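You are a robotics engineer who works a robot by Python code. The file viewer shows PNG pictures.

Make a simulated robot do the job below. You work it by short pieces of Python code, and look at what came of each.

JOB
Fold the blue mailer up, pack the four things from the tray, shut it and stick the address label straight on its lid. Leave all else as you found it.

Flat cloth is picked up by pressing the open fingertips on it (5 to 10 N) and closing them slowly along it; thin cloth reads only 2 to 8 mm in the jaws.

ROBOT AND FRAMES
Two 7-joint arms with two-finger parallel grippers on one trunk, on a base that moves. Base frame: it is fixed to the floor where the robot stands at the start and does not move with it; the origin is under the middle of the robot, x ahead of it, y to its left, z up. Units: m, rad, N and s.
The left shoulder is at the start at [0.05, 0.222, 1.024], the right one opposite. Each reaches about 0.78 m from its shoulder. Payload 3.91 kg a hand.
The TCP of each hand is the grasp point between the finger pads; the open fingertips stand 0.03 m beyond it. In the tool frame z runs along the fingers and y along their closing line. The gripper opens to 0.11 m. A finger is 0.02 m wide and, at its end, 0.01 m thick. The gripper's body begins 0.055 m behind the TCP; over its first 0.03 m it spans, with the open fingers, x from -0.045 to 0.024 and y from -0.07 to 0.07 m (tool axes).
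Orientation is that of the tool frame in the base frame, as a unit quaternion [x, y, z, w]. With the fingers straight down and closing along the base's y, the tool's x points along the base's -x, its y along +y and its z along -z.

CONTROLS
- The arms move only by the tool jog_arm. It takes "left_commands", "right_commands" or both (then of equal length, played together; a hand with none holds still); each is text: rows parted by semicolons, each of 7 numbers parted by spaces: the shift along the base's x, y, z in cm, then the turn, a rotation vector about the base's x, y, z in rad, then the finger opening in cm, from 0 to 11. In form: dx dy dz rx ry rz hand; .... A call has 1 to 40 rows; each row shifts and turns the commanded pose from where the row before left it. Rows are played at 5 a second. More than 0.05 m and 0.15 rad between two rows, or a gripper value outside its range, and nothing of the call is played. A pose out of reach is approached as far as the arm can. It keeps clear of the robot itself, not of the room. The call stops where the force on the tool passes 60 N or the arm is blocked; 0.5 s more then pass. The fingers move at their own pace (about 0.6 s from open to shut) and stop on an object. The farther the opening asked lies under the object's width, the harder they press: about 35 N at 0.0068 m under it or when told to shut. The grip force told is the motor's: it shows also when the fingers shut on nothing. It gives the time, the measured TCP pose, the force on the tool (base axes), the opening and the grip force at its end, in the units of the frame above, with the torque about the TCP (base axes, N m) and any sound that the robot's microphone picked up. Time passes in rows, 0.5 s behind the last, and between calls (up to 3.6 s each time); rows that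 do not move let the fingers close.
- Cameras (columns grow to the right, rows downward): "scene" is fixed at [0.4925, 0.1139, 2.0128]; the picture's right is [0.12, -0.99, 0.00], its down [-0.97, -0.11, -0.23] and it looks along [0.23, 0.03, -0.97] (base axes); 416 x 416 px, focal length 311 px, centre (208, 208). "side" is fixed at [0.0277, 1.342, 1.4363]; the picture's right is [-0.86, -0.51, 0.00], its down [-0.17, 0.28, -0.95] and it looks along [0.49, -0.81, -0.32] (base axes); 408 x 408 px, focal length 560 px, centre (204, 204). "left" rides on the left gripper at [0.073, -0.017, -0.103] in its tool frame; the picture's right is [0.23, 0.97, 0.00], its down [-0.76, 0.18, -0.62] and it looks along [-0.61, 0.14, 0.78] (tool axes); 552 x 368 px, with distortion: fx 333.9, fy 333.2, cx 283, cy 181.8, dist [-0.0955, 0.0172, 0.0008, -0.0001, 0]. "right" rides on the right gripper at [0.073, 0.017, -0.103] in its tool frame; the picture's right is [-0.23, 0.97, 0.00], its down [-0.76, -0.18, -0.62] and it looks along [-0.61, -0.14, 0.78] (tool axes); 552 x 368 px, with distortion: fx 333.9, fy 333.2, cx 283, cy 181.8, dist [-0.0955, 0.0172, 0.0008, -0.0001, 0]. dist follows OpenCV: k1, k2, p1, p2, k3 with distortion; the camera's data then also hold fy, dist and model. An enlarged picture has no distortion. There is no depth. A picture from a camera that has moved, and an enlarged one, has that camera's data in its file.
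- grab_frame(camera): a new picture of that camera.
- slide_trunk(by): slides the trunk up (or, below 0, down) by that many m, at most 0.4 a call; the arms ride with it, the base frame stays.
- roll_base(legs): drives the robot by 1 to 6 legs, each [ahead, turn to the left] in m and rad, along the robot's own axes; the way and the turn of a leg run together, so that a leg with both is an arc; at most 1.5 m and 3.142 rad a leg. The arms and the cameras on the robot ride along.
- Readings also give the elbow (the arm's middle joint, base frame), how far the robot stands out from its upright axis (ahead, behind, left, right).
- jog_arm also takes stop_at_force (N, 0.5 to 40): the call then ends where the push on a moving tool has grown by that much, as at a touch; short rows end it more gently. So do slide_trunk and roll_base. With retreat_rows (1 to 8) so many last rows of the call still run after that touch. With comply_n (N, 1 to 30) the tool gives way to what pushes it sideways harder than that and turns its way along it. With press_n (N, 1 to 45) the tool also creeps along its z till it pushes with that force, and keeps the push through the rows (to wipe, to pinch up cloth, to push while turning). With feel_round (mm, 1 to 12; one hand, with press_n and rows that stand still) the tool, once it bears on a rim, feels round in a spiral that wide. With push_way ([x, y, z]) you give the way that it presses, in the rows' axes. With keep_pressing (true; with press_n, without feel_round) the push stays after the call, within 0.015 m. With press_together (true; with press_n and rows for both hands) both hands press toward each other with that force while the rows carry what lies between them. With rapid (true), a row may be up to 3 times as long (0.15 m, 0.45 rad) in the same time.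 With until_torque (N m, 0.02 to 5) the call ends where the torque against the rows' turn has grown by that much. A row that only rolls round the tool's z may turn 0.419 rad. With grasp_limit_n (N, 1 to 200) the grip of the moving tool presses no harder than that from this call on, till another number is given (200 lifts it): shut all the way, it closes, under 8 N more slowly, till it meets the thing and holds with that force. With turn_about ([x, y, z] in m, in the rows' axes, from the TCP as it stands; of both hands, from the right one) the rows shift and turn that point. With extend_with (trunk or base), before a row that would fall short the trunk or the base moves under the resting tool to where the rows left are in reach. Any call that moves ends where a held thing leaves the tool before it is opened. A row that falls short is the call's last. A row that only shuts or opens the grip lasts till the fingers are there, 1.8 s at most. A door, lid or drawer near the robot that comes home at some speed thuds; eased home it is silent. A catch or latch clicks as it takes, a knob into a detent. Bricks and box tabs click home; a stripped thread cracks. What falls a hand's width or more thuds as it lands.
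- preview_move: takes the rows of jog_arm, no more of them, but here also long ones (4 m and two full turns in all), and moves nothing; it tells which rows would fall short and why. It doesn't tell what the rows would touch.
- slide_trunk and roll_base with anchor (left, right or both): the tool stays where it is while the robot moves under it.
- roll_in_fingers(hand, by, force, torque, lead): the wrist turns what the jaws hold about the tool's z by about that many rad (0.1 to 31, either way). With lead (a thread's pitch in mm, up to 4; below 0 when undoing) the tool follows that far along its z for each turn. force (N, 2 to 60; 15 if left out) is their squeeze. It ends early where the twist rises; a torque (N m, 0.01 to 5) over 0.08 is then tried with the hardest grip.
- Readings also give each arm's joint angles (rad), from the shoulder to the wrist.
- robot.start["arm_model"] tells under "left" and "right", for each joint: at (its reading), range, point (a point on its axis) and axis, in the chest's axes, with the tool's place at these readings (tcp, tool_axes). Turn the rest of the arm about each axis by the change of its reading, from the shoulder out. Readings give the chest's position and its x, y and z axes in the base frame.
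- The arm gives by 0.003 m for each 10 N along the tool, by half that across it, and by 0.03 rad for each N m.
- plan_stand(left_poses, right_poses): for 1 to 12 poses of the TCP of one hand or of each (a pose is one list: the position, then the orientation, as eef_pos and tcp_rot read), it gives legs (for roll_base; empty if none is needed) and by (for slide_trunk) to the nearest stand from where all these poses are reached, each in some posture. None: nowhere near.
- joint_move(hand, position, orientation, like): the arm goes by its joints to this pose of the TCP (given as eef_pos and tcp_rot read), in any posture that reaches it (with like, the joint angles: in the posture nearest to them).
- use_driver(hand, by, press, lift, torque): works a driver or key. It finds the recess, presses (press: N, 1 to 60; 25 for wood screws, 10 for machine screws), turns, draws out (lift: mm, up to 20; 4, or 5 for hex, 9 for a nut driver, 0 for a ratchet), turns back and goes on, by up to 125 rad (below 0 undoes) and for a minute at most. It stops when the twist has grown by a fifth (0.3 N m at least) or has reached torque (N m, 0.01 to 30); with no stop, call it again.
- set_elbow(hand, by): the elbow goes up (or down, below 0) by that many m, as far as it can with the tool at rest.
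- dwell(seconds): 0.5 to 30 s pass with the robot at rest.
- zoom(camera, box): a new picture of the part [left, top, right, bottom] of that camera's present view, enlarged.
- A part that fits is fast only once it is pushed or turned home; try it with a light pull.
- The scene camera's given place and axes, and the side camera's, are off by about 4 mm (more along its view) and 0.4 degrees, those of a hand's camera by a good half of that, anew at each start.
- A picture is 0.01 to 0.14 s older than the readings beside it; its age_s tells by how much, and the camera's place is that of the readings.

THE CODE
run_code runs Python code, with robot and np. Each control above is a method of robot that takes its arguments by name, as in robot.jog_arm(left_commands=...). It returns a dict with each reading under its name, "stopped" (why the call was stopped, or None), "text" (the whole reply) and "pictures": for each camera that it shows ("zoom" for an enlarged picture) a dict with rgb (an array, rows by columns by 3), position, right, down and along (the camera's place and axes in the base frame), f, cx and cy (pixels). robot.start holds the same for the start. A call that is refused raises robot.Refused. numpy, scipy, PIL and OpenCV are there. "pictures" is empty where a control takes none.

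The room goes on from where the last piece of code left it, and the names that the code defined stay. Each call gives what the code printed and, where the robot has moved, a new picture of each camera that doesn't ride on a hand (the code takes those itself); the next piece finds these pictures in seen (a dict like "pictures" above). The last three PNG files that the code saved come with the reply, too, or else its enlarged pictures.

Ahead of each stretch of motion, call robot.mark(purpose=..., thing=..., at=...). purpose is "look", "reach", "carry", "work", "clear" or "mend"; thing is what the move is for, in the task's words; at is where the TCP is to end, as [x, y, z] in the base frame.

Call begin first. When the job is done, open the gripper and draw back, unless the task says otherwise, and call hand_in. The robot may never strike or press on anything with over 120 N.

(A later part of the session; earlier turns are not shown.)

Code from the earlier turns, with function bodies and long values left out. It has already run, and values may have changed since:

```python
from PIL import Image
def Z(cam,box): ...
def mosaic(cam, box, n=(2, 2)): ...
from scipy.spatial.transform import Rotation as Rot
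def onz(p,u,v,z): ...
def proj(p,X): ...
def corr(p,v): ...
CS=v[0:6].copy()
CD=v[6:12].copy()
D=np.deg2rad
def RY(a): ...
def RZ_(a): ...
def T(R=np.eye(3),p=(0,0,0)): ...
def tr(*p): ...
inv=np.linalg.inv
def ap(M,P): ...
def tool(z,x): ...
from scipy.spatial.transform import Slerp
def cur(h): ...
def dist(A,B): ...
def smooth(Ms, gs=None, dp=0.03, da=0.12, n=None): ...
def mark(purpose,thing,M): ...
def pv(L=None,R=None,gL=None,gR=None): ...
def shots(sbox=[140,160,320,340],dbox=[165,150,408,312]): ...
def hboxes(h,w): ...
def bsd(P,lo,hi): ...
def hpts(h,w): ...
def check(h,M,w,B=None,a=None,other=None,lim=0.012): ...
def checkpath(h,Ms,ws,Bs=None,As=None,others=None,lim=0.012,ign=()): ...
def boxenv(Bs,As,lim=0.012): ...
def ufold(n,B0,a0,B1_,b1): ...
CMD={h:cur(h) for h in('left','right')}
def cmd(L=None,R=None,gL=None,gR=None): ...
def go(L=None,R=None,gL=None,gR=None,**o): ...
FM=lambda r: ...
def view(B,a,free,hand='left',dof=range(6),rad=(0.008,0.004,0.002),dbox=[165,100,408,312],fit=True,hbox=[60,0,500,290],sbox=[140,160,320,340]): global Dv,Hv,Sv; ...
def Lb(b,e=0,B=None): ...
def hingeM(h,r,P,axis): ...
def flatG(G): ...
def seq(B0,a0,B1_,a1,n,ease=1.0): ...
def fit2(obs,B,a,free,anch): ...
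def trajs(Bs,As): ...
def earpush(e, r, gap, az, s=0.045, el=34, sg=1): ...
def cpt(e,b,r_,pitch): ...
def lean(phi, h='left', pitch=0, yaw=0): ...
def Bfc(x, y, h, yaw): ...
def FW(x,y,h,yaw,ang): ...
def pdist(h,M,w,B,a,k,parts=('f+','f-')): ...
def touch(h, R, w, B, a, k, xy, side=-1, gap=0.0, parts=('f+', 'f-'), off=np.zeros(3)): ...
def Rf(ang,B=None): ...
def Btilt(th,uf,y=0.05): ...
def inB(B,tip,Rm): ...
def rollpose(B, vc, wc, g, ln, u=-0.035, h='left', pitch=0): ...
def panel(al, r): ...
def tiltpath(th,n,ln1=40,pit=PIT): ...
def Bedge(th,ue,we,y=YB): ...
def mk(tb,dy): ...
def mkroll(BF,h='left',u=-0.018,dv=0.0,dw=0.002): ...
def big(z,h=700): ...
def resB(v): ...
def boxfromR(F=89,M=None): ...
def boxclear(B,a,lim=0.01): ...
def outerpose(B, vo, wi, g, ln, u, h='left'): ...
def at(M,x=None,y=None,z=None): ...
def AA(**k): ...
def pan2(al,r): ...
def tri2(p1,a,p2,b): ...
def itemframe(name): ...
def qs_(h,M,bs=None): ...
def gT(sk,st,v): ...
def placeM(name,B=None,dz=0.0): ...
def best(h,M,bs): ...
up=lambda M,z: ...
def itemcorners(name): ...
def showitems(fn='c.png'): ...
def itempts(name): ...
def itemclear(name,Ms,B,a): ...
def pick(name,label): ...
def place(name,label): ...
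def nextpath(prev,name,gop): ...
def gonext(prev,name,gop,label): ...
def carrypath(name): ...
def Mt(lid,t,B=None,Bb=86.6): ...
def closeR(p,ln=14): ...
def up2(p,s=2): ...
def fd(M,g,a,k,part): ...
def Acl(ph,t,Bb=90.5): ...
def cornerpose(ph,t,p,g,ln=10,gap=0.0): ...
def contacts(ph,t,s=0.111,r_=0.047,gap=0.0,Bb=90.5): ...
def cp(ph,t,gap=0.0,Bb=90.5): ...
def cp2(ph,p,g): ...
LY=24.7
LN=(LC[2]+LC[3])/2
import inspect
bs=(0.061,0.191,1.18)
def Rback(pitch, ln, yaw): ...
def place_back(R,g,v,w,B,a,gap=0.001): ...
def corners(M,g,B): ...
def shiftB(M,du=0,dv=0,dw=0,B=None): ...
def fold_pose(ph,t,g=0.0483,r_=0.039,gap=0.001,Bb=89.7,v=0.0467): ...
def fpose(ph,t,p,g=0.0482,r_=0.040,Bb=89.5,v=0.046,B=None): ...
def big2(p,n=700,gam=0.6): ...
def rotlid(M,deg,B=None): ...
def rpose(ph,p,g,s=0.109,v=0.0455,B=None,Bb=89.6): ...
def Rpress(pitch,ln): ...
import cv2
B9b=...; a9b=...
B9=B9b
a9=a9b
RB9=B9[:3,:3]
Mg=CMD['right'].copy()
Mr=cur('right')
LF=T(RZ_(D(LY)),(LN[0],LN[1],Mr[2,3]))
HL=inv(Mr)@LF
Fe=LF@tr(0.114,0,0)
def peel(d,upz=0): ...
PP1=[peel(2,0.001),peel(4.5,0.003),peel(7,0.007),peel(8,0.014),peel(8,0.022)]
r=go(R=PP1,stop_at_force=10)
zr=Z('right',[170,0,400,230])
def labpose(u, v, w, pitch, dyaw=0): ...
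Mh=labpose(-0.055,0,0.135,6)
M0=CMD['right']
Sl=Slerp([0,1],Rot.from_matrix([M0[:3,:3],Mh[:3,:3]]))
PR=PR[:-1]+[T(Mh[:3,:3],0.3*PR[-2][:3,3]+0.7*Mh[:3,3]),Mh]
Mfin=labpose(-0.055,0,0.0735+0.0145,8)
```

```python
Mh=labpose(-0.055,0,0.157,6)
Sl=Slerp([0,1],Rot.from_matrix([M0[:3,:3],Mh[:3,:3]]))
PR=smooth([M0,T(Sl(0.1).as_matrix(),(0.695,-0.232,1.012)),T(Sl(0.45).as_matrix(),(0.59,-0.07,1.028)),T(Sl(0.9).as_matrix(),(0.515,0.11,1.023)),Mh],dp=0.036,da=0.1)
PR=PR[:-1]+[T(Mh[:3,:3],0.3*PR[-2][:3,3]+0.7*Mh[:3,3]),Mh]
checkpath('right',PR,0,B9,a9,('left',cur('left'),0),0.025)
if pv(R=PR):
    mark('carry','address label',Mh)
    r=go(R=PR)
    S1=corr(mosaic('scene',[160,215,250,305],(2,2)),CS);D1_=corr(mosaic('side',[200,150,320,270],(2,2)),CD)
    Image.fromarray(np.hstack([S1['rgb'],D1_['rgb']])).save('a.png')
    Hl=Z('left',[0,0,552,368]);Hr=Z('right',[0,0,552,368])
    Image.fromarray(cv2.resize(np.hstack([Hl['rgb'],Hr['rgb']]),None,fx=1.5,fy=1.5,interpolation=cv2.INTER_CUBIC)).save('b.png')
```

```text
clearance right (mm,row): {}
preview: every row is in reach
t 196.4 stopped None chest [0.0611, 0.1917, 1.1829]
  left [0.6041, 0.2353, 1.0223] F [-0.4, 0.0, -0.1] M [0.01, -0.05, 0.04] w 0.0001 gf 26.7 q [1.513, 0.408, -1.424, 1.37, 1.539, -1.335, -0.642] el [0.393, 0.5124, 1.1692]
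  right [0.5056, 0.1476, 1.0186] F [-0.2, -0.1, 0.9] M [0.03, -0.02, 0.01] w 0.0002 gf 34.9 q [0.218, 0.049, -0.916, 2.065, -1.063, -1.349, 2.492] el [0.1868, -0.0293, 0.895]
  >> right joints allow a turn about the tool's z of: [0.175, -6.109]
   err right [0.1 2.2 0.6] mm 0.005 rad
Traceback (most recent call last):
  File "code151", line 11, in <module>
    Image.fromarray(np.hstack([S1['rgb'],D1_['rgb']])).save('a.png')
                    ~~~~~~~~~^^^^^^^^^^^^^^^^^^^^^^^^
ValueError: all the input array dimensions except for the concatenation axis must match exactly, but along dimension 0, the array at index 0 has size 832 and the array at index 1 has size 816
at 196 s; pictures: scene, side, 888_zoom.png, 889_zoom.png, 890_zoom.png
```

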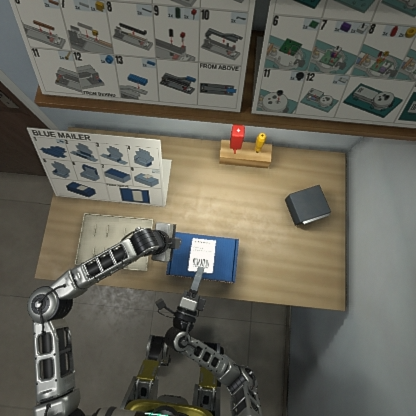

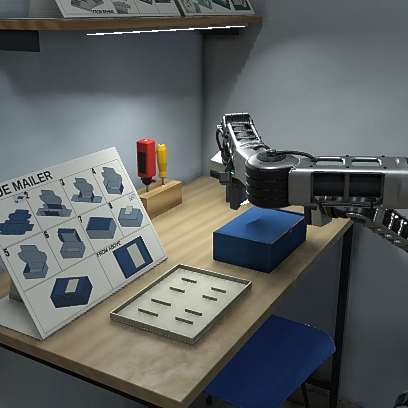

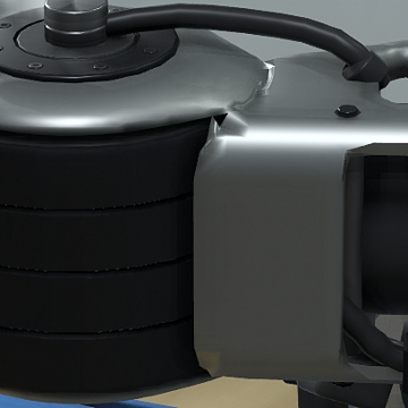

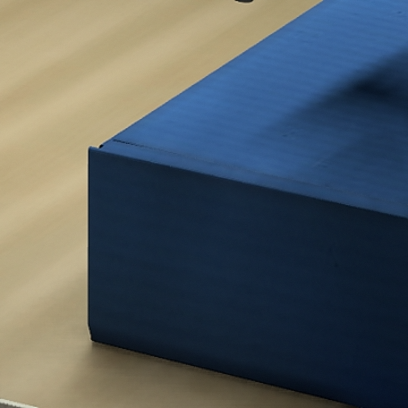

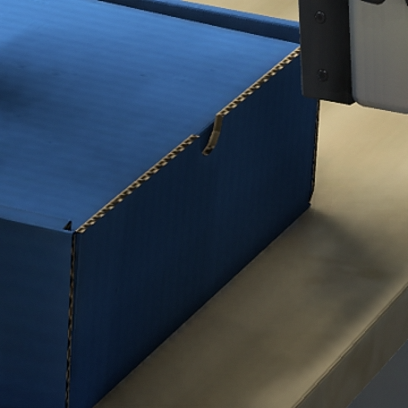

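```python
S1=corr(mosaic('scene',[160,215,250,305],(2,2)),CS)
Image.fromarray(S1['rgb']).save('a.png')
Hl=Z('left',[0,0,552,368]);Hr=Z('right',[0,0,552,368])
Image.fromarray(cv2.resize(Hl['rgb'],None,fx=2,fy=2,interpolation=cv2.INTER_CUBIC)).save('b.png')
Image.fromarray(cv2.resize(Hr['rgb'],None,fx=2,fy=2,interpolation=cv2.INTER_CUBIC)).save('c.png')
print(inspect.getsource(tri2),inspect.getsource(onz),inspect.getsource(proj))
```

```text
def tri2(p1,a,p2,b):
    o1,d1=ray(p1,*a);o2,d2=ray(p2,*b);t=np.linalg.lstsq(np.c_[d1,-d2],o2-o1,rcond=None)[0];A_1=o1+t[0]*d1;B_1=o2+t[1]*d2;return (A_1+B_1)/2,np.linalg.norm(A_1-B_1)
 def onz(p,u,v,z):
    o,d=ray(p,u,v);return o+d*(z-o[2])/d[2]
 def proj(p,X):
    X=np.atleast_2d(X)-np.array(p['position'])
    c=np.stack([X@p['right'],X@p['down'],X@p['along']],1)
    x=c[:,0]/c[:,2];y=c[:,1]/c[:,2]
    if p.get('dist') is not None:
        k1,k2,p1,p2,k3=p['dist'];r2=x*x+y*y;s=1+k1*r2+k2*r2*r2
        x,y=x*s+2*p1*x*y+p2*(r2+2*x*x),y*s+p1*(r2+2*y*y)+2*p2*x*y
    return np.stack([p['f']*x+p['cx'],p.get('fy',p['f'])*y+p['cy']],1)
at 196 s; pictures: a.png, b.png, c.png
```

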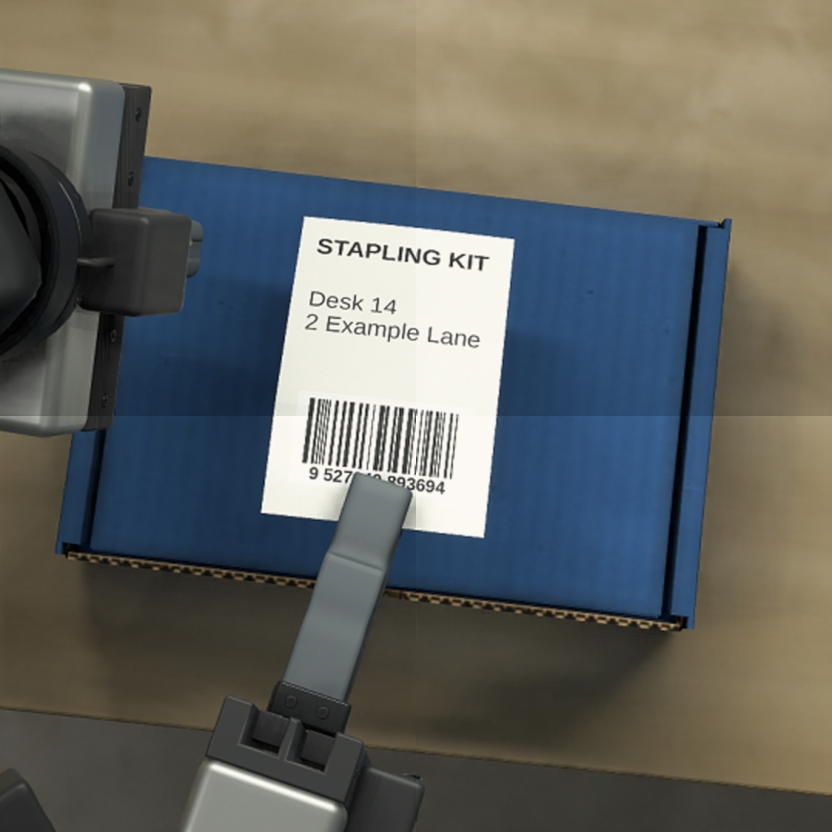

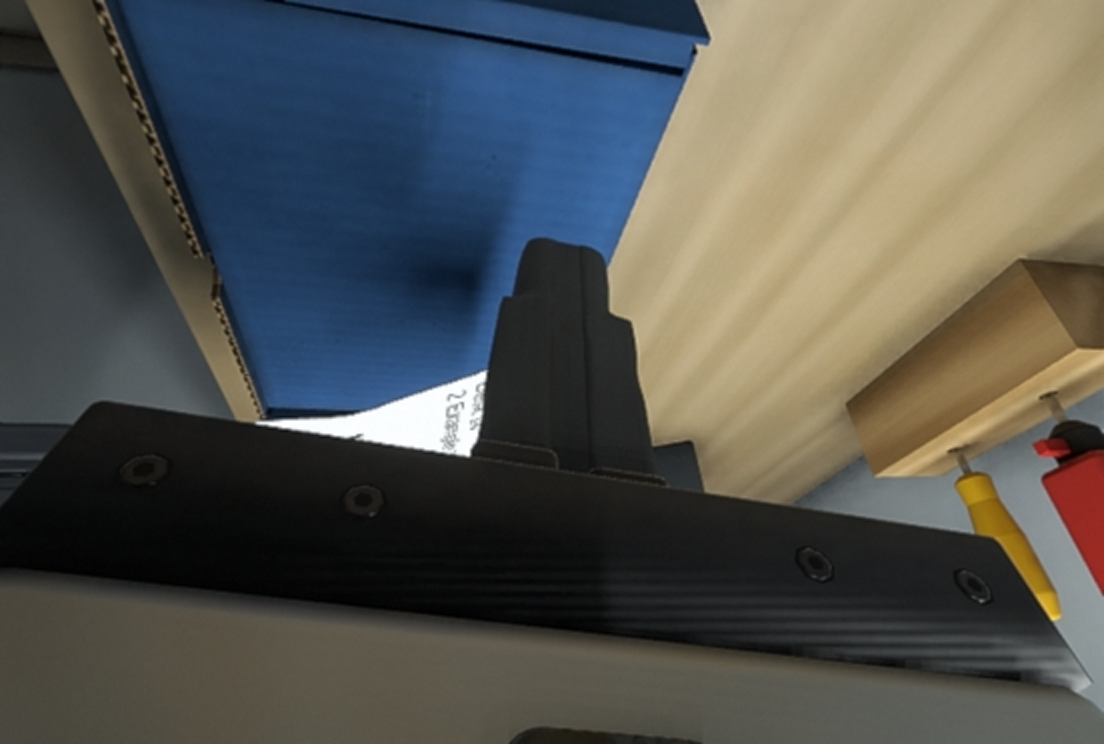

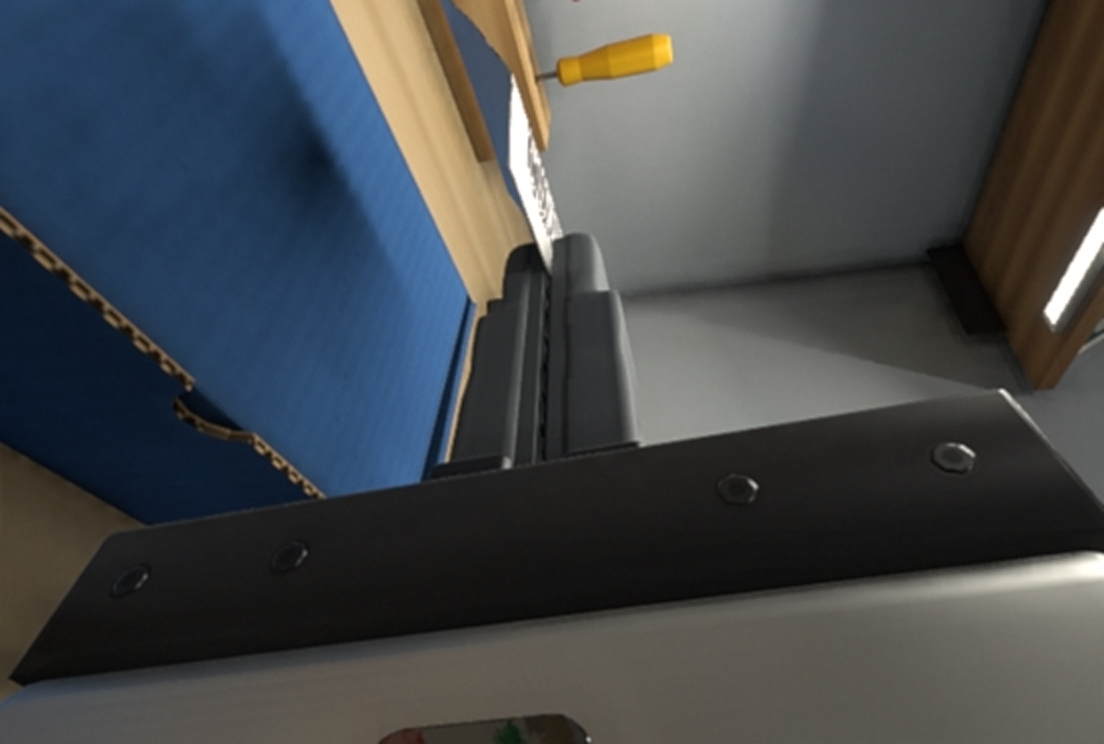

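```python
from scipy.ndimage import map_coordinates,gaussian_filter
def edgefit(pic,p0,p1,ch=None,rad=5,n=40,segs=((0.05,0.95),),sign=None):
    img=pic['rgb'].astype(float);img=img.mean(2) if ch is None else img@np.array(ch,float)
    p0=np.array(p0,float);p1=np.array(p1,float);d=(p1-p0)/np.linalg.norm(p1-p0);nn=np.array([-d[1],d[0]])
    pts=[];s=np.arange(-rad,rad+0.01,0.25)
    for a,b in segs:
      for t in np.linspace(a,b,n):
        c=p0+t*(p1-p0);pr=np.mean([map_coordinates(img,((c+k*d)[None]+s[:,None]*nn).T[::-1],order=1) for k in(-1.5,0,1.5)],0)
        g=np.gradient(gaussian_filter(pr,2));g=np.abs(g) if sign is None else np.maximum(sign*g,0)
        i=g.argmax();lo,hi=max(0,i-6),min(len(s),i+7);w=np.maximum(g[lo:hi]-0.4*g[i],0);pts.append(c+nn*(s[lo:hi]@w/w.sum()))
    return np.array(pts)
def lineB(pic,pts,zf,B):
    X=np.array([onz(pic,u,v,zf) for u,v in pts]);X=ap(inv(B),X)[:,:2]
    for _ in range(3):
        c=X.mean(0);_,_,V=np.linalg.svd(X-c);e=np.abs((X-c)@V[1]);X=X[e<max(2.5*np.median(e),1e-4)]
    a=np.degrees(np.arctan2(V[0][1],V[0][0]));return c.round(4),round((a+45)%90-45,2),len(X)
Mr=cur('right');LFn=Mr@HL;print('near mid (kin) in box',ap(inv(B9),LFn[:3,3]).round(4),Rot.from_matrix((inv(B9)@LFn)[:3,:3]).as_euler('xyz',degrees=True).round(2))
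zn=LFn[2,3]
P,e=tri2(S1,(515,239),Hr,(493/2,160/2));print('far right corner',ap(inv(B9),P).round(4),e)
for z in(0.96,0.97,0.98,0.99):print(z,np.linalg.norm(onz(S1,304,216,z)-onz(S1,515,239,z)))
print('near width',np.linalg.norm(onz(S1,261,513,zn)-onz(S1,484,538,zn)))
zf=P[2]
print('near',lineB(S1,edgefit(S1,(261,513),(484,538),segs=((0.03,0.28),(0.68,0.97))),zn,B9))
print('far',lineB(S1,edgefit(S1,(304,216),(515,239)),zf,B9))
for nm,(u,v),z in(('FL',(304,216),zf),('FR',(515,239),zf),('NR',(484,538),zn),('NL',(261,513),zn)):print(nm,ap(inv(B9),onz(S1,u,v,z)).round(4))
print('lid back',lineB(S1,edgefit(S1,(150,156.5),(695,223.5),ch=(1,0,-1)),0.9345,B9))
print('lid right',lineB(S1,edgefit(S1,(699,228),(661,612),ch=(0,0,1),sign=1),0.932,B9))
print('lid left',lineB(S1,edgefit(S1,(106,435),(93,548),ch=(0,0,1),sign=-1),0.932,B9))
print('box right',lineB(S1,edgefit(S1,(731,222),(693,626),ch=(1,0,-1)),0.935,B9))
print('lid front',lineB(S1,edgefit(S1,(95,551),(658,616),ch=(-1,0,1),segs=((0.02,0.35),(0.6,0.98))),0.931,B9))
```

```text
near mid (kin) in box [-0.0549  0.0022  0.1577] [-0.3   5.97 -0.1 ]
far right corner [ 0.0575 -0.0301  0.1143] 0.015597451087367355
0.96 0.07774024873697001
0.97 0.07699998087215973
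0.98 0.0762597130073494
0.99 0.07551944514253914
near width 0.07590352964892051
near (array([-0.054 ,  0.0022]), np.float64(0.28), 79)
far (array([0.0535, 0.0032]), np.float64(0.37), 33)
FL [0.053  0.0399 0.1143]
FR [ 0.0534 -0.0368  0.1143]
NR [-0.0541 -0.0369  0.1577]
NL [-0.0545  0.039   0.1577]
lid back (array([ 0.0737, -0.0005]), np.float64(-0.11), 40)
lid right (array([ 0.0016, -0.1049]), np.float64(-0.19), 38)
lid left (array([-0.0512,  0.1054]), np.float64(-0.16), 40)
box right (array([-0.001 , -0.1166]), np.float64(-0.06), 40)
lid front (array([-0.0736,  0.001 ]), np.float64(-0.01), 79)
at 196 s; pictures: none, as the robot has not moved
```

```python
dy=-0.45;dv=-0.001
def lp(u,w,p):return labpose(u,dv,w,p,dy)
PD=[lp(-0.0525,0.142,6),lp(-0.0508,0.124,6.5),lp(-0.0508,0.112,7.5),lp(-0.0522,0.103,9.5),lp(-0.0536,0.0965,12),lp(-0.0543,0.0925,14)]
for M in PD[-3:]:print(check('right',M,0,B9,a9,None,0.015),check('right',M,0.008,B9,a9,None,0.015),best('right',M,bs))
if pv(R=PD):
    mark('carry','address label',PD[-1])
    r=go(R=PD)
    S1=corr(mosaic('scene',[160,215,250,305],(2,2)),CS);Dd=corr(mosaic('side',[215,170,315,270],(2,2)),CD)
    Image.fromarray(np.hstack([S1['rgb'][:816],Dd['rgb']])).save('a.png')
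    Hl=Z('left',[0,0,552,368]);Hr=Z('right',[0,0,552,368])
    Image.fromarray(cv2.resize(np.hstack([Hl['rgb'],Hr['rgb']]),None,fx=1.5,fy=1.5,interpolation=cv2.INTER_CUBIC)).save('b.png')
```

```text
{} {'f-:F': 12} 2:0.39(q4 2.0,psi 15)
{'f-:F': 10, 'f-:lid': 13, 'f-:tuck': 14} {'f-:F': 6, 'f-:lid': 9, 'f-:tuck': 10} 7:0.39(q4 2.0,psi 30)
{'f-:F': 7, 'f-:lid': 8, 'f-:tuck': 11} {'f-:F': 3, 'f-:lid': 4, 'f-:tuck': 7} 7:0.41(q4 2.0,psi 30)
preview: every row is in reach
t 198.0 stopped None chest [0.0619, 0.1924, 1.1816]
  left [0.6041, 0.2353, 1.0225] F [0.1, 0.4, -0.1] M [-0.01, -0.01, -0.02] w 0.0001 gf 27.2 q [1.515, 0.408, -1.422, 1.37, 1.541, -1.337, -0.642] el [0.393, 0.5124, 1.1692]
  right [0.5078, 0.144, 0.9545] F [-1.0, 0.4, 0.5] M [0.02, 0.0, 0.04] w 0.0002 gf 34.3 q [0.157, 0.063, -0.892, 1.977, -1.0, -1.335, 2.539] el [0.169, -0.0337, 0.8905]
  >> right joints allow a turn about the tool's z of: [0.175, -6.283]
   err right [ 1.2 -0.5 -0.9] mm 0.006 rad
at 198 s; pictures: scene, side, a.png, b.png
```

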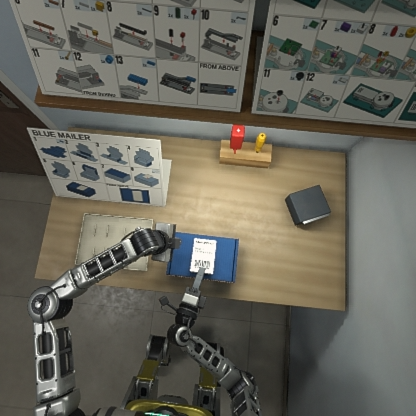

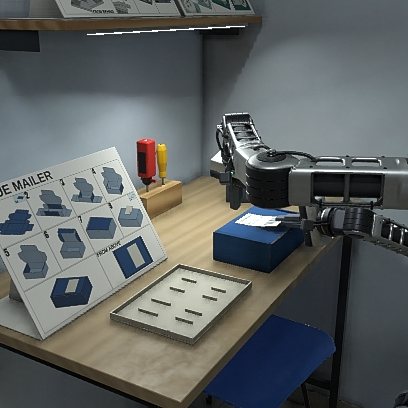

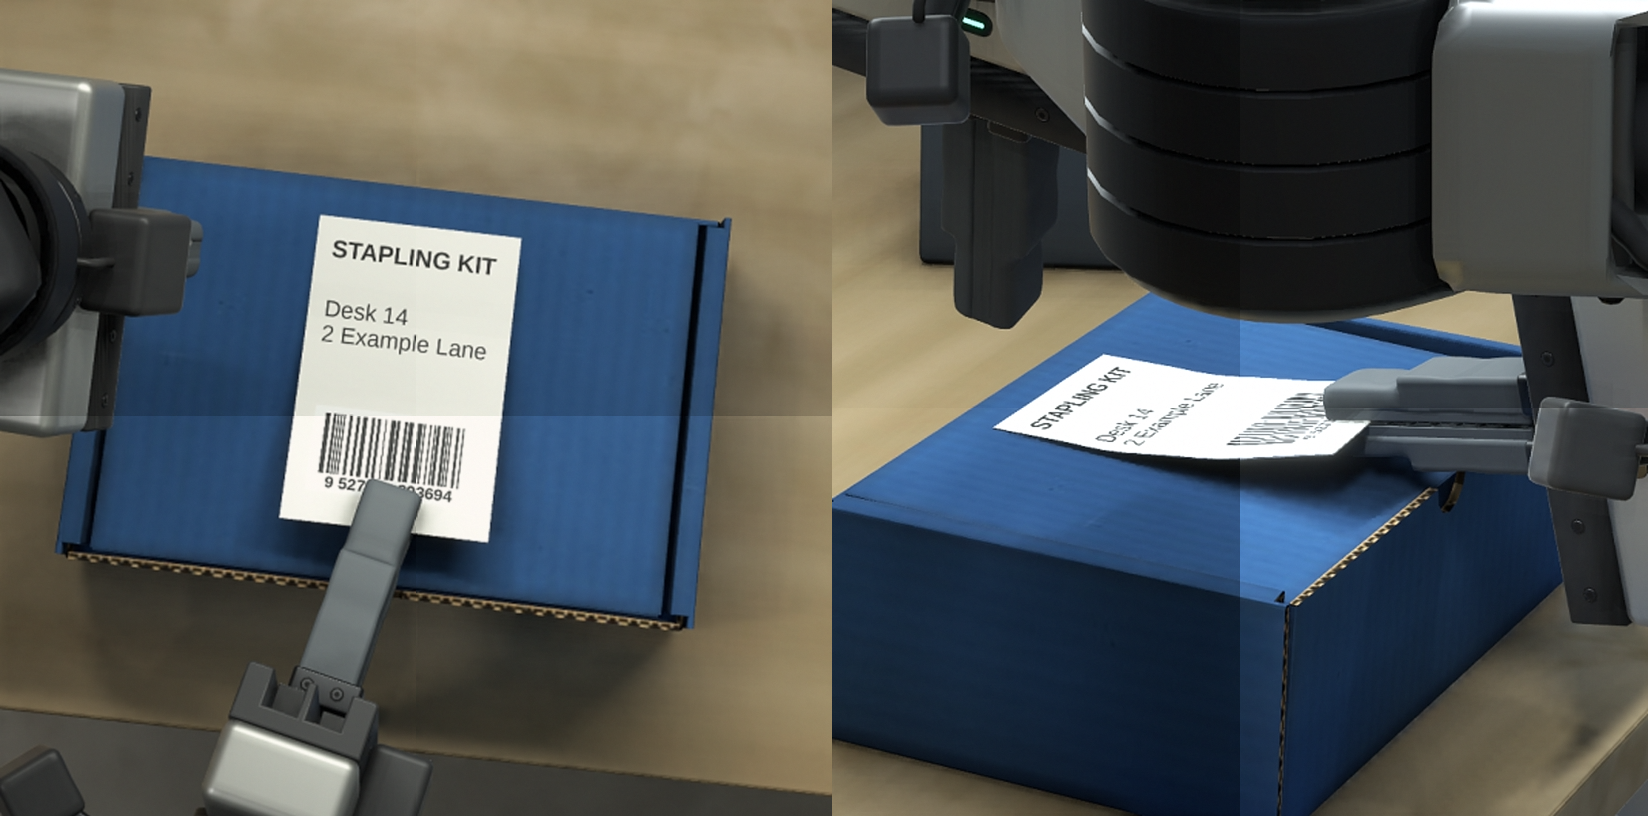

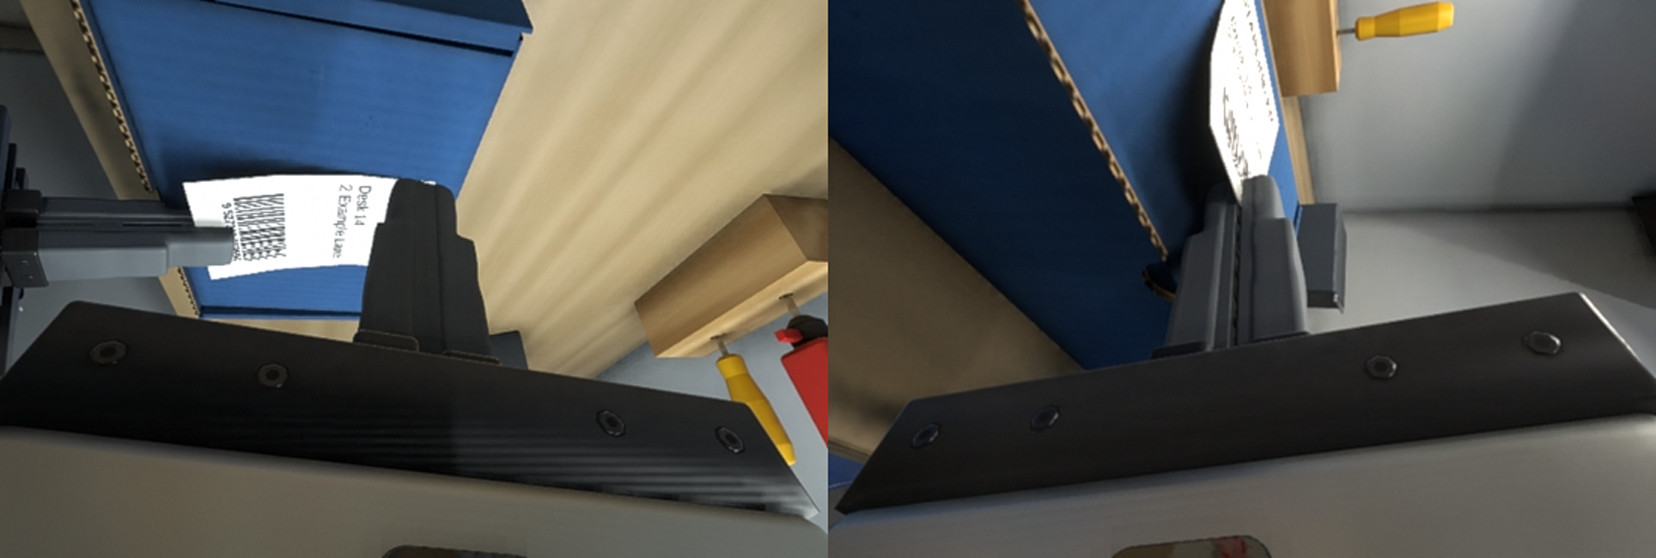

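```python
def labmeas(S1,FL,FR,NR,NL,zf=0.9345,zn=0.932,nseg=((0.03,0.97),),fseg=((0.05,0.95),),lseg=((0.03,0.5),),rseg=((0.03,0.5),)):
    print('near',lineB(S1,edgefit(S1,NL,NR,segs=nseg),zn,B9))
    print('far',lineB(S1,edgefit(S1,FL,FR,segs=fseg),zf,B9))
    print('left',lineB(S1,edgefit(S1,FL,NL,segs=lseg),zf,B9))
    print('right',lineB(S1,edgefit(S1,FR,NR,segs=rseg),zf,B9))
labmeas(S1,(320,215),(521,238),(489,542),(279,518),zn=0.951,nseg=((0.03,0.28),(0.68,0.97)))
print('lid back',lineB(S1,edgefit(S1,(150,156.5),(695,223.5),ch=(1,0,-1)),0.9345,B9))
print('lid right',lineB(S1,edgefit(S1,(699,228),(661,612),ch=(0,0,1),sign=1),0.932,B9))
FLp,e=tri2(S1,(320,215),Dd,(994-832,429));print(ap(inv(B9),FLp),e)
FRp,e=tri2(S1,(521,238),Dd,(1104-832,354));print(ap(inv(B9),FRp),e)
NLp,e=tri2(S1,(279,518),Dd,(1335-832,454));print(ap(inv(B9),NLp),e)
```

```text
near (array([-0.0535, -0.0005]), np.float64(-0.09), 72)
far (array([ 0.0593, -0.0015]), np.float64(-0.11), 40)
left (array([0.0295, 0.0368]), np.float64(-0.22), 39)
right (array([ 0.0289, -0.0393]), np.float64(-0.09), 40)
lid back (array([ 0.0738, -0.0005]), np.float64(-0.12), 40)
lid right (array([ 0.0016, -0.1049]), np.float64(-0.16), 38)
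[0.059  0.0365 0.0741] 0.0005689284984773937
[ 0.0589 -0.0395  0.0747] 0.0004641236621558591
[-0.0539  0.0367  0.0883] 0.0006000133301411211
at 198 s; pictures: none, as the robot has not moved
```

```python
def Rwipe(p):return RB9@RY(D(-p))@tool((0,0,-1),(1,0,0))
def wlid(u):return 0.075-(0.074-u)*np.tan(D(2.0))
def wpose(u,h,p=16,v=-0.001):
    # lowest edge of the fingertips at (u, lid+h)
    R=Rwipe(p);return T(R,ap(B9,(u,v,wlid(u)+h))-R@np.array([-0.01,0,0.03]))
Lp=wpose(0.044,0.004)
for u in(0.044,0,-0.047):print(best('left',wpose(u,0),bs),check('left',wpose(u,0.002),0.036,B9,a9,('right',cur('right'),0),0.02))
L0=CMD['left'];SlL=Slerp([0,1],Rot.from_matrix([L0[:3,:3],Lp[:3,:3]]))
Lm=T(SlL(0.6).as_matrix(),0.45*L0[:3,3]+0.55*Lp[:3,3]+np.array([0,-0.005,0.008]))
PL=smooth([L0,Lm,up(Lp,0.009)],da=0.145)+[up(Lp,0.002),Lp]
GL=list(np.minimum(3.6,np.arange(1,len(PL)+1)*0.6))
print(len(PL),dist(L0,Lp))
checkpath('left',PL,GL,B9,a9,('right',cur('right'),0),0.02)
pv(L=PL+[wpose(u,0) for u in np.linspace(0.035,-0.047,6)],gL=GL+[3.6]*6)
# right hand's way out and down to the front wall
R0=CMD['right'];Rr=R0[:3,:3]
for du in np.arange(-0.05,-0.03,0.001):
    Mb=shiftB(R0,du,0,-0.036,B9);c=check('right',Mb,0.006,B9,a9,None,0.012)
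    if c.get('f+:F',9)<=1 or c.get('f-:F',9)<=1:break
print(du,c,Mb[:3,3],best('right',Mb,bs))
```

```text
2:0.35(q4 1.0,psi 90) {'f+:B': 12, 'f-:B': 12, 'f+:lid': 2, 'f-:lid': 2}
2:0.43(q4 1.3,psi 90) {'f+:lid': 2, 'f-:lid': 2, 'f-:other f+': 28, 'f-:other f-': 33, 'motor:other palm': 40}
2:0.48(q4 1.5,psi 105) {'f+:lid': 2, 'f-:lid': 2, 'f-:other f+': 8, 'motor:other f+': 25, 'f-:other f-': 12, 'motor:other palm': 1, 'motor:other motor': 22}
14 (np.float64(0.11104353025394041), 1.616158291952069)
 clearance left (mm,row): {'f+:lid': (4, 14), 'f-:lid': (4, 14), 'f+:B': (14, 14), 'f-:B': (14, 14)}
preview: every row is in reach
-0.041999999999999996 {'f+:F': 1, 'f-:F': 5, 'f+:lid': 7, 'f+:tuck': 6, 'f-:tuck': 10} [0.4646 0.1444 0.9194] 7:0.39(q4 2.0,psi 15)
at 198 s; pictures: scene, side
```

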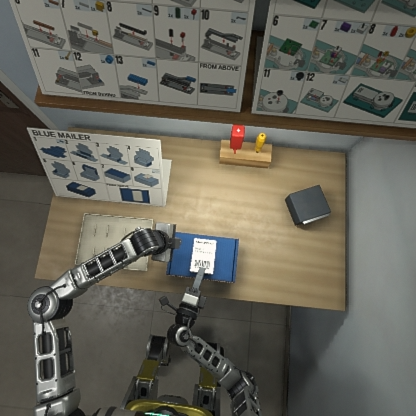

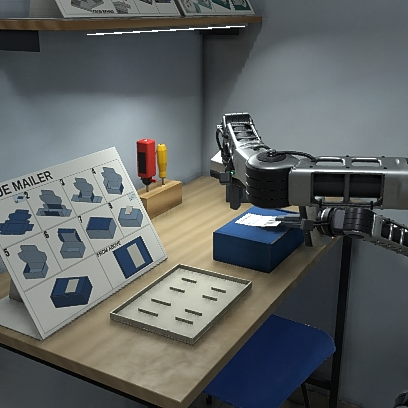

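```python
mark('reach','address label (its far end)',Lp)
r=go(L=PL,gL=GL)
mark('work','address label (press it on)',wpose(0.044,0))
r=go(L=[Lp]*5,press_n=7,push_way=[0,0,-1],keep_pressing=True)
print(r['text'][-600:])
print(ap(inv(B9)@cur('left'),(-0.01,0,0.03)),wlid(0.044))
Dd=corr(mosaic('side',[215,170,315,270],(2,2)),CD);S1=corr(mosaic('scene',[160,215,250,305],(2,2)),CS)
Image.fromarray(np.hstack([S1['rgb'][:816],Dd['rgb']])).save('a.png')
Hl=Z('left',[0,0,552,368]);Hr=Z('right',[0,0,552,368])
Image.fromarray(cv2.resize(np.hstack([Hl['rgb'],Hr['rgb']]),None,fx=1.5,fy=1.5,interpolation=cv2.INTER_CUBIC)).save('b.png')
```

```text
t 201.1 stopped None chest [0.0607, 0.191, 1.1855]
  left [0.6187, 0.1369, 0.9676] F [-0.5, 0.5, 0.2] M [0.04, 0.01, 0.0] w 0.0366 gf 0.0 q [1.546, -0.068, -1.662, 0.983, 1.344, -1.353, -2.053] el [0.4079, 0.3756, 1.1735]
  right [0.5077, 0.1444, 0.955] F [0.1, 0.2, -0.6] M [0.03, -0.02, 0.03] w 0.0002 gf 34.2 q [0.155, 0.063, -0.894, 1.974, -1.004, -1.332, 2.548] el [0.1697, -0.0364, 0.8919]
  >> left joints allow a turn about the tool's z of: [0.873, -5.411]
   err left [-1.1 -2.  -1.4] mm 0.01 rad
t 202.3 stopped None chest [0.0602, 0.1912, 1.1856]
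  left [0.6204, 0.1379, 0.9671] F [-1.2, 1.4, 7.3] M [-0.07, 0.01, 0.01] w 0.0362 gf 0.0 q [1.541, -0.061, -1.662, 0.99, 1.339, -1.347, -2.047] el [0.4069, 0.3774, 1.1741]
  right [0.5077, 0.1443, 0.955] F [1.0, 0.1, 0.1] M [0.05, -0.04, 0.0] w 0.0002 gf 34.3 q [0.155, 0.065, -0.894, 1.972, -1.002, -1.33, 2.55] el [0.1697, -0.0364, 0.8919]
  >> left_mean force: [-0.55, 0.84, 5.27]
  >> left_still pressing with: 7
  >> right_mean force: [1.17, -0.4, -0.18]
  >> left joints allow a turn about the tool's z of: [0.873, -5.236]
   err left [ 0.6 -1.  -1.9] mm 0.006 rad
0.493]
right_ft_force: [1.0, 0.1, 0.1]
right_mean force: [1.17, -0.4, -0.18]
right_wrist_torque: [0.05, -0.04, 0.0]
right_gripper_width: 0.0002
right_finger_force: 34.3
right_joint angles: [0.155, 0.065, -0.894, 1.972, -1.002, -1.33, 2.55]
right_elbow: [0.1697, -0.0364, 0.8919]
left joints allow a turn about the tool's z of: [0.873, -5.236]
trunk travel left (down, up): [-0.425, 0.058]
robot x, y, heading: [0.0613, 0.1913, 0.006]
stands out: [0.623, 0.293, 0.293, 0.295]
chest position: [0.0602, 0.1912, 1.1856]
chest axes: [[1.0, 0.0009, 0.0006], [-0.0009, 1.0, -0.0002], [-0.0006, 0.0002, 1.0]]
[ 0.0448 -0.0019  0.076 ] 0.07395237691524756
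at 202 s; pictures: scene, side, a.png, b.png
```

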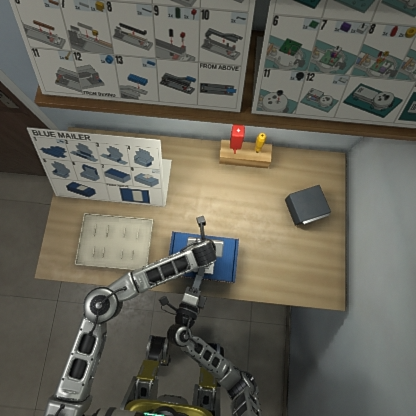

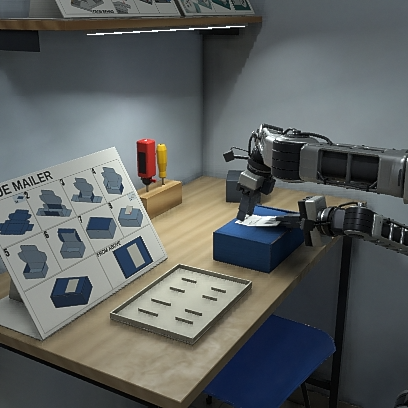

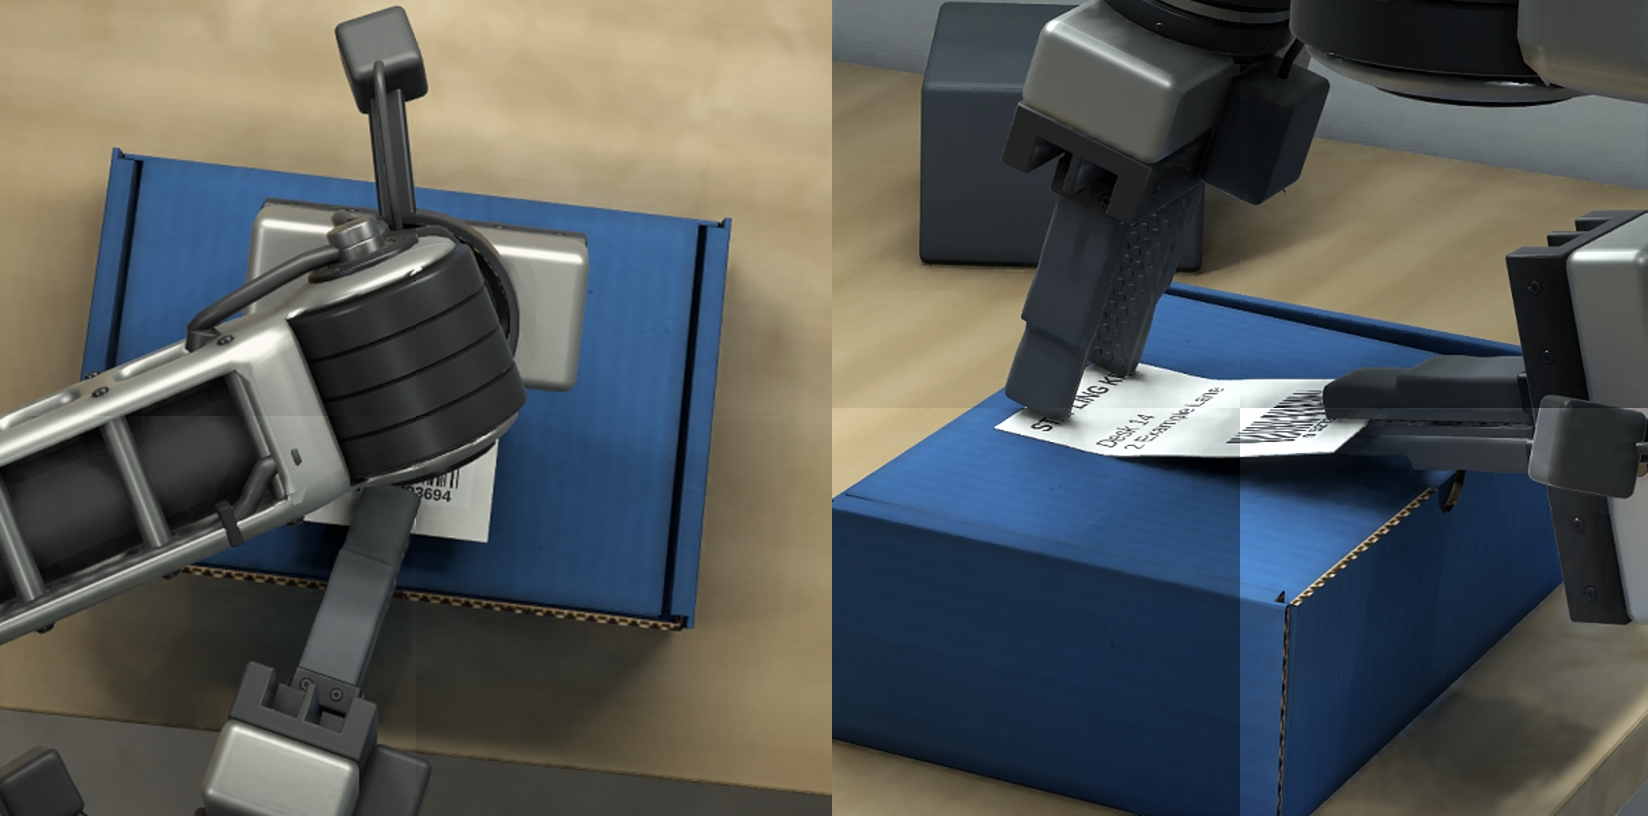

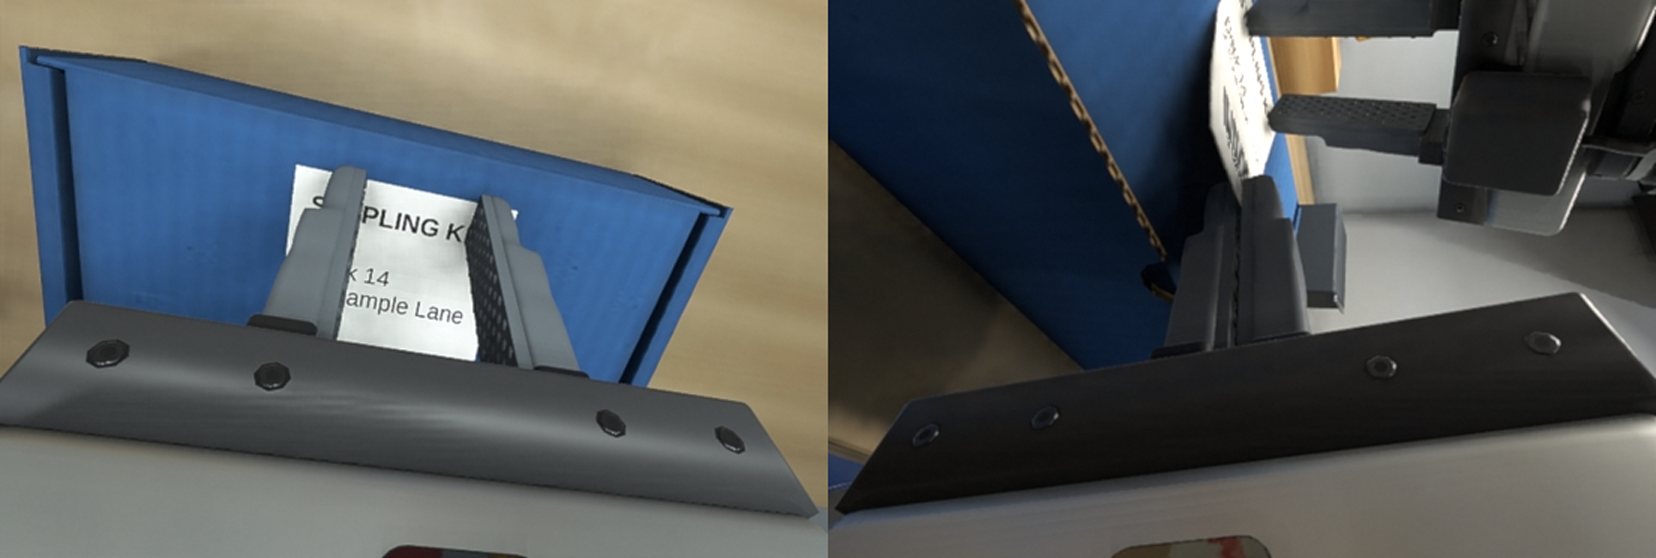

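```python
R0=CMD['right']
PRo=[shiftB(R0,du,0,dw,B9) for du,dw in((0,0.001),(-0.004,0.002),(-0.014,0.003),(-0.03,0.005),(-0.046,0.004),(-0.051,-0.009),(-0.048,-0.026),(-0.0435,-0.036))]
for M in PRo:print(check('right',M,0.007,B9,a9,('left',cur('left'),0.036),0.01))
mark('clear','address label (let go; brace the mailer)',PRo[-1])
r=go(R=PRo,gR=[0.7]*len(PRo))
Dd=corr(mosaic('side',[215,170,315,270],(2,2)),CD);S1=corr(mosaic('scene',[160,215,250,305],(2,2)),CS)
Image.fromarray(np.hstack([S1['rgb'][:816],Dd['rgb']])).save('a.png')
Hl=Z('left',[0,0,552,368]);Hr=Z('right',[0,0,552,368])
Image.fromarray(cv2.resize(np.hstack([Hl['rgb'],Hr['rgb']]),None,fx=1.5,fy=1.5,interpolation=cv2.INTER_CUBIC)).save('b.png')
```

```text
{'f-:F': 4, 'f-:lid': 6, 'f-:tuck': 8}
{'f-:F': 4, 'f-:lid': 7}
{'f-:F': 8, 'f-:lid': 8}
{'f-:F': 6}
{}
{}
{'f+:F': 7}
{'f+:F': 3, 'f-:F': 6, 'f+:lid': 8, 'f+:tuck': 7}
t 204.2 stopped None chest [0.0613, 0.1917, 1.1829]
  left [0.6202, 0.1378, 0.9671] F [-0.6, 2.1, 7.6] M [-0.09, 0.03, 0.0] w 0.0365 gf 0.0 q [1.545, -0.061, -1.658, 0.993, 1.34, -1.351, -2.047] el [0.4046, 0.3732, 1.1725]
  right [0.4616, 0.146, 0.9194] F [0.2, -0.4, 0.1] M [-0.01, -0.04, -0.04] w 0.0079 gf 0.1 q [0.106, 0.166, -1.044, 1.997, -1.079, -1.415, 2.705] el [0.1526, -0.0639, 0.8899]
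  >> left_still pressing with: 7
  >> right joints allow a turn about the tool's z of: [0.175, -6.283]
   err right [-1.5  1.6  0. ] mm 0.003 rad
at 204 s; pictures: scene, side, a.png, b.png
```

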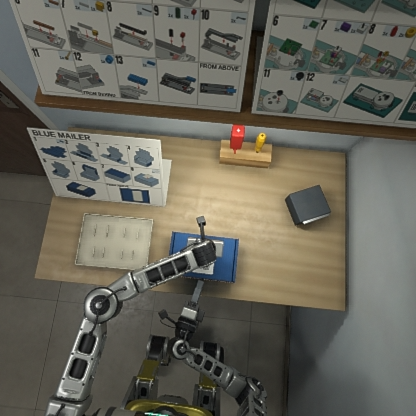

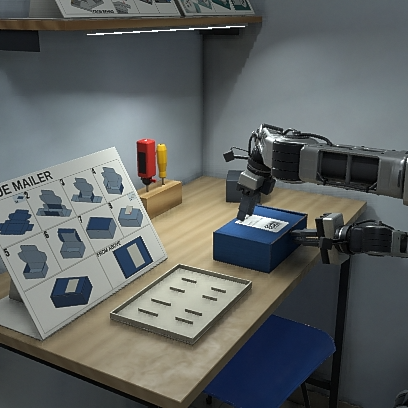

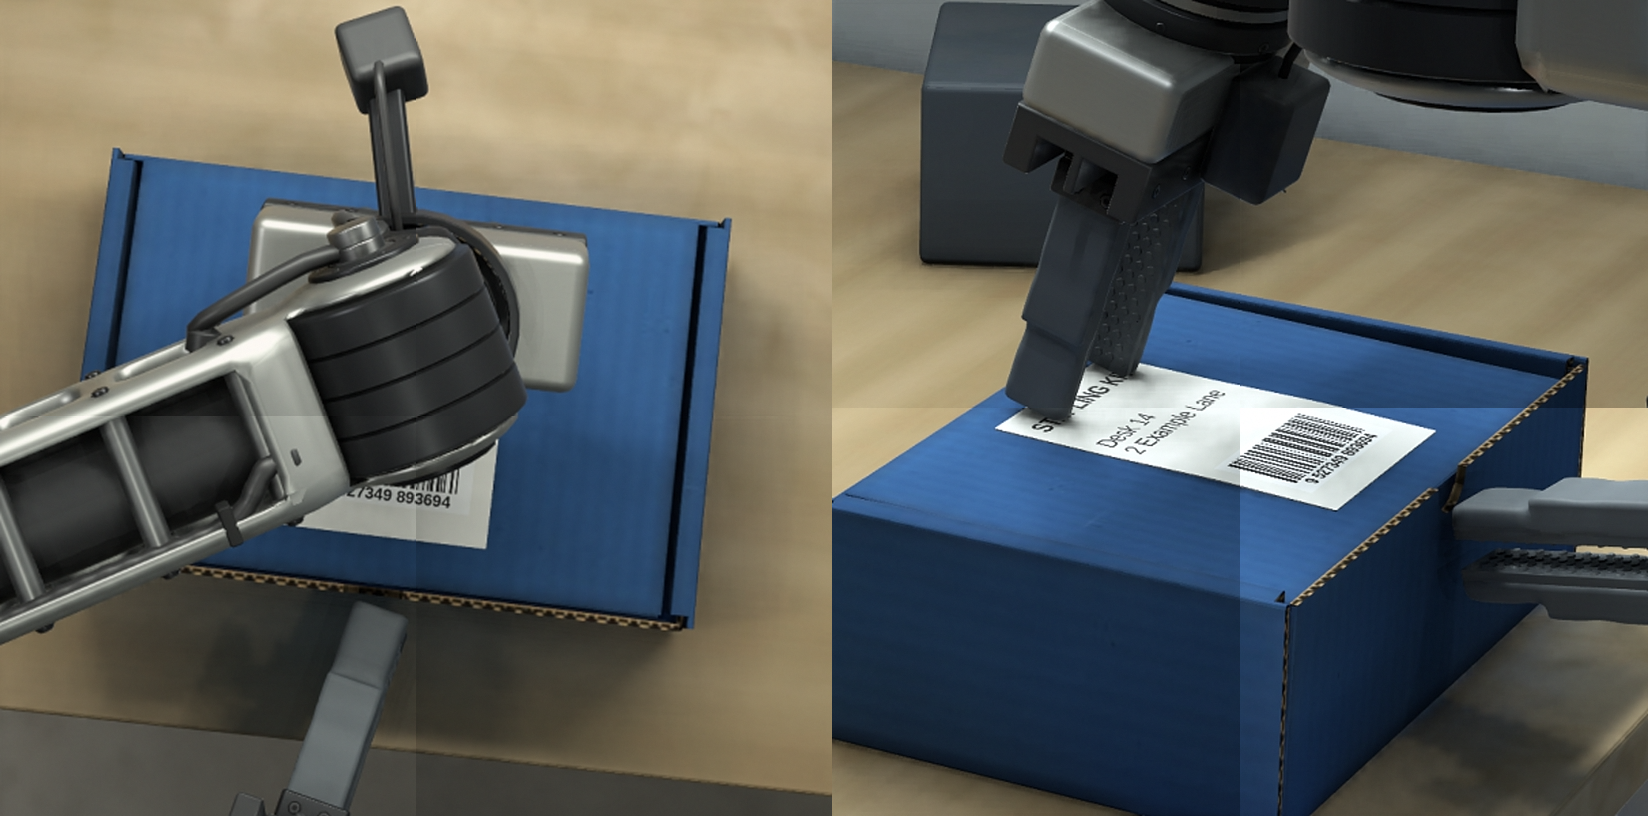

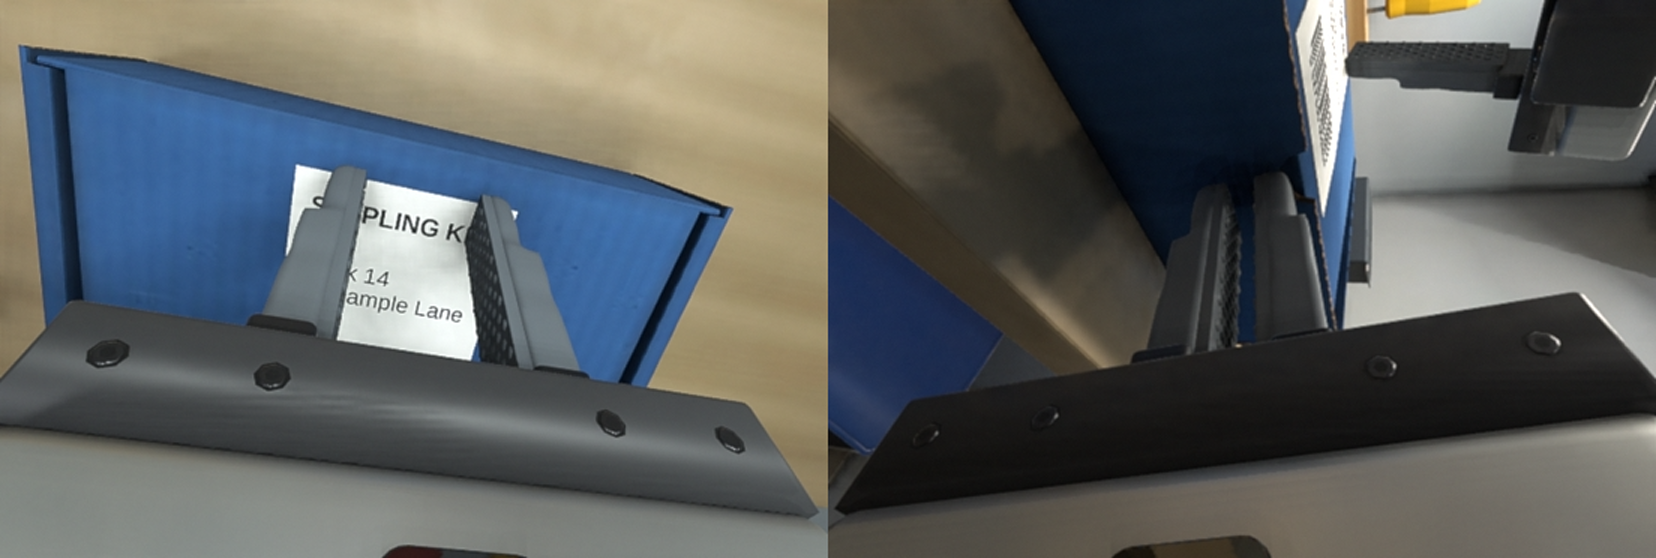

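```python
CMD['left']=cur('left')
L0=CMD['left']
PW=[shiftB(L0,-0.0035*k,0,-0.0035*k*0.035,B9) for k in(1,2,3)]
mark('work','address label (smooth it down)',wpose(-0.046,0.002,10))
r=go(L=PW,press_n=7,push_way=[0,0,-1],keep_pressing=True)
print(ap(inv(B9)@cur('left'),(-0.01,0,0.03)))
Dd2=corr(mosaic('side',[215,170,315,270],(2,2)),CD);S2=corr(mosaic('scene',[160,215,250,305],(2,2)),CS)
Image.fromarray(np.hstack([S2['rgb'][:816],Dd2['rgb']])).save('a.png')
for S in(S1,S2):
    print('near',lineB(S,edgefit(S,(305,527),(484,548),rad=12),0.931,B9),'lid back',lineB(S,edgefit(S,(450,193),(695,223.5),ch=(1,0,-1),rad=12),0.9345,B9))
```

```text
t 205.2 stopped None chest [0.0615, 0.1916, 1.1829]
  left [0.6095, 0.1362, 0.9681] F [2.1, 0.5, 7.1] M [-0.06, -0.09, 0.05] w 0.0365 gf 0.1 q [1.546, -0.037, -1.66, 1.063, 1.326, -1.356, -1.995] el [0.4092, 0.3823, 1.173]
  right [0.464, 0.1453, 0.921] F [0.4, 0.8, -0.4] M [0.0, 0.0, -0.01] w 0.0079 gf 0.0 q [0.108, 0.166, -1.042, 1.995, -1.077, -1.414, 2.705] el [0.1526, -0.0639, 0.8899]
  >> left_still pressing with: 7
  >> left joints allow a turn about the tool's z of: [0.873, -5.411]
   err left [-0.2 -1.6  1.4] mm 0.007 rad
[ 0.0341 -0.0036  0.077 ]
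near (array([-0.0554, -0.0052]), np.float64(-0.15), 40) lid back (array([ 0.0737, -0.0574]), np.float64(-0.05), 40)
near (array([-0.0561, -0.008 ]), np.float64(-0.19), 36) lid back (array([ 0.073 , -0.0574]), np.float64(-0.12), 40)
at 205 s; pictures: scene, side, a.png
```

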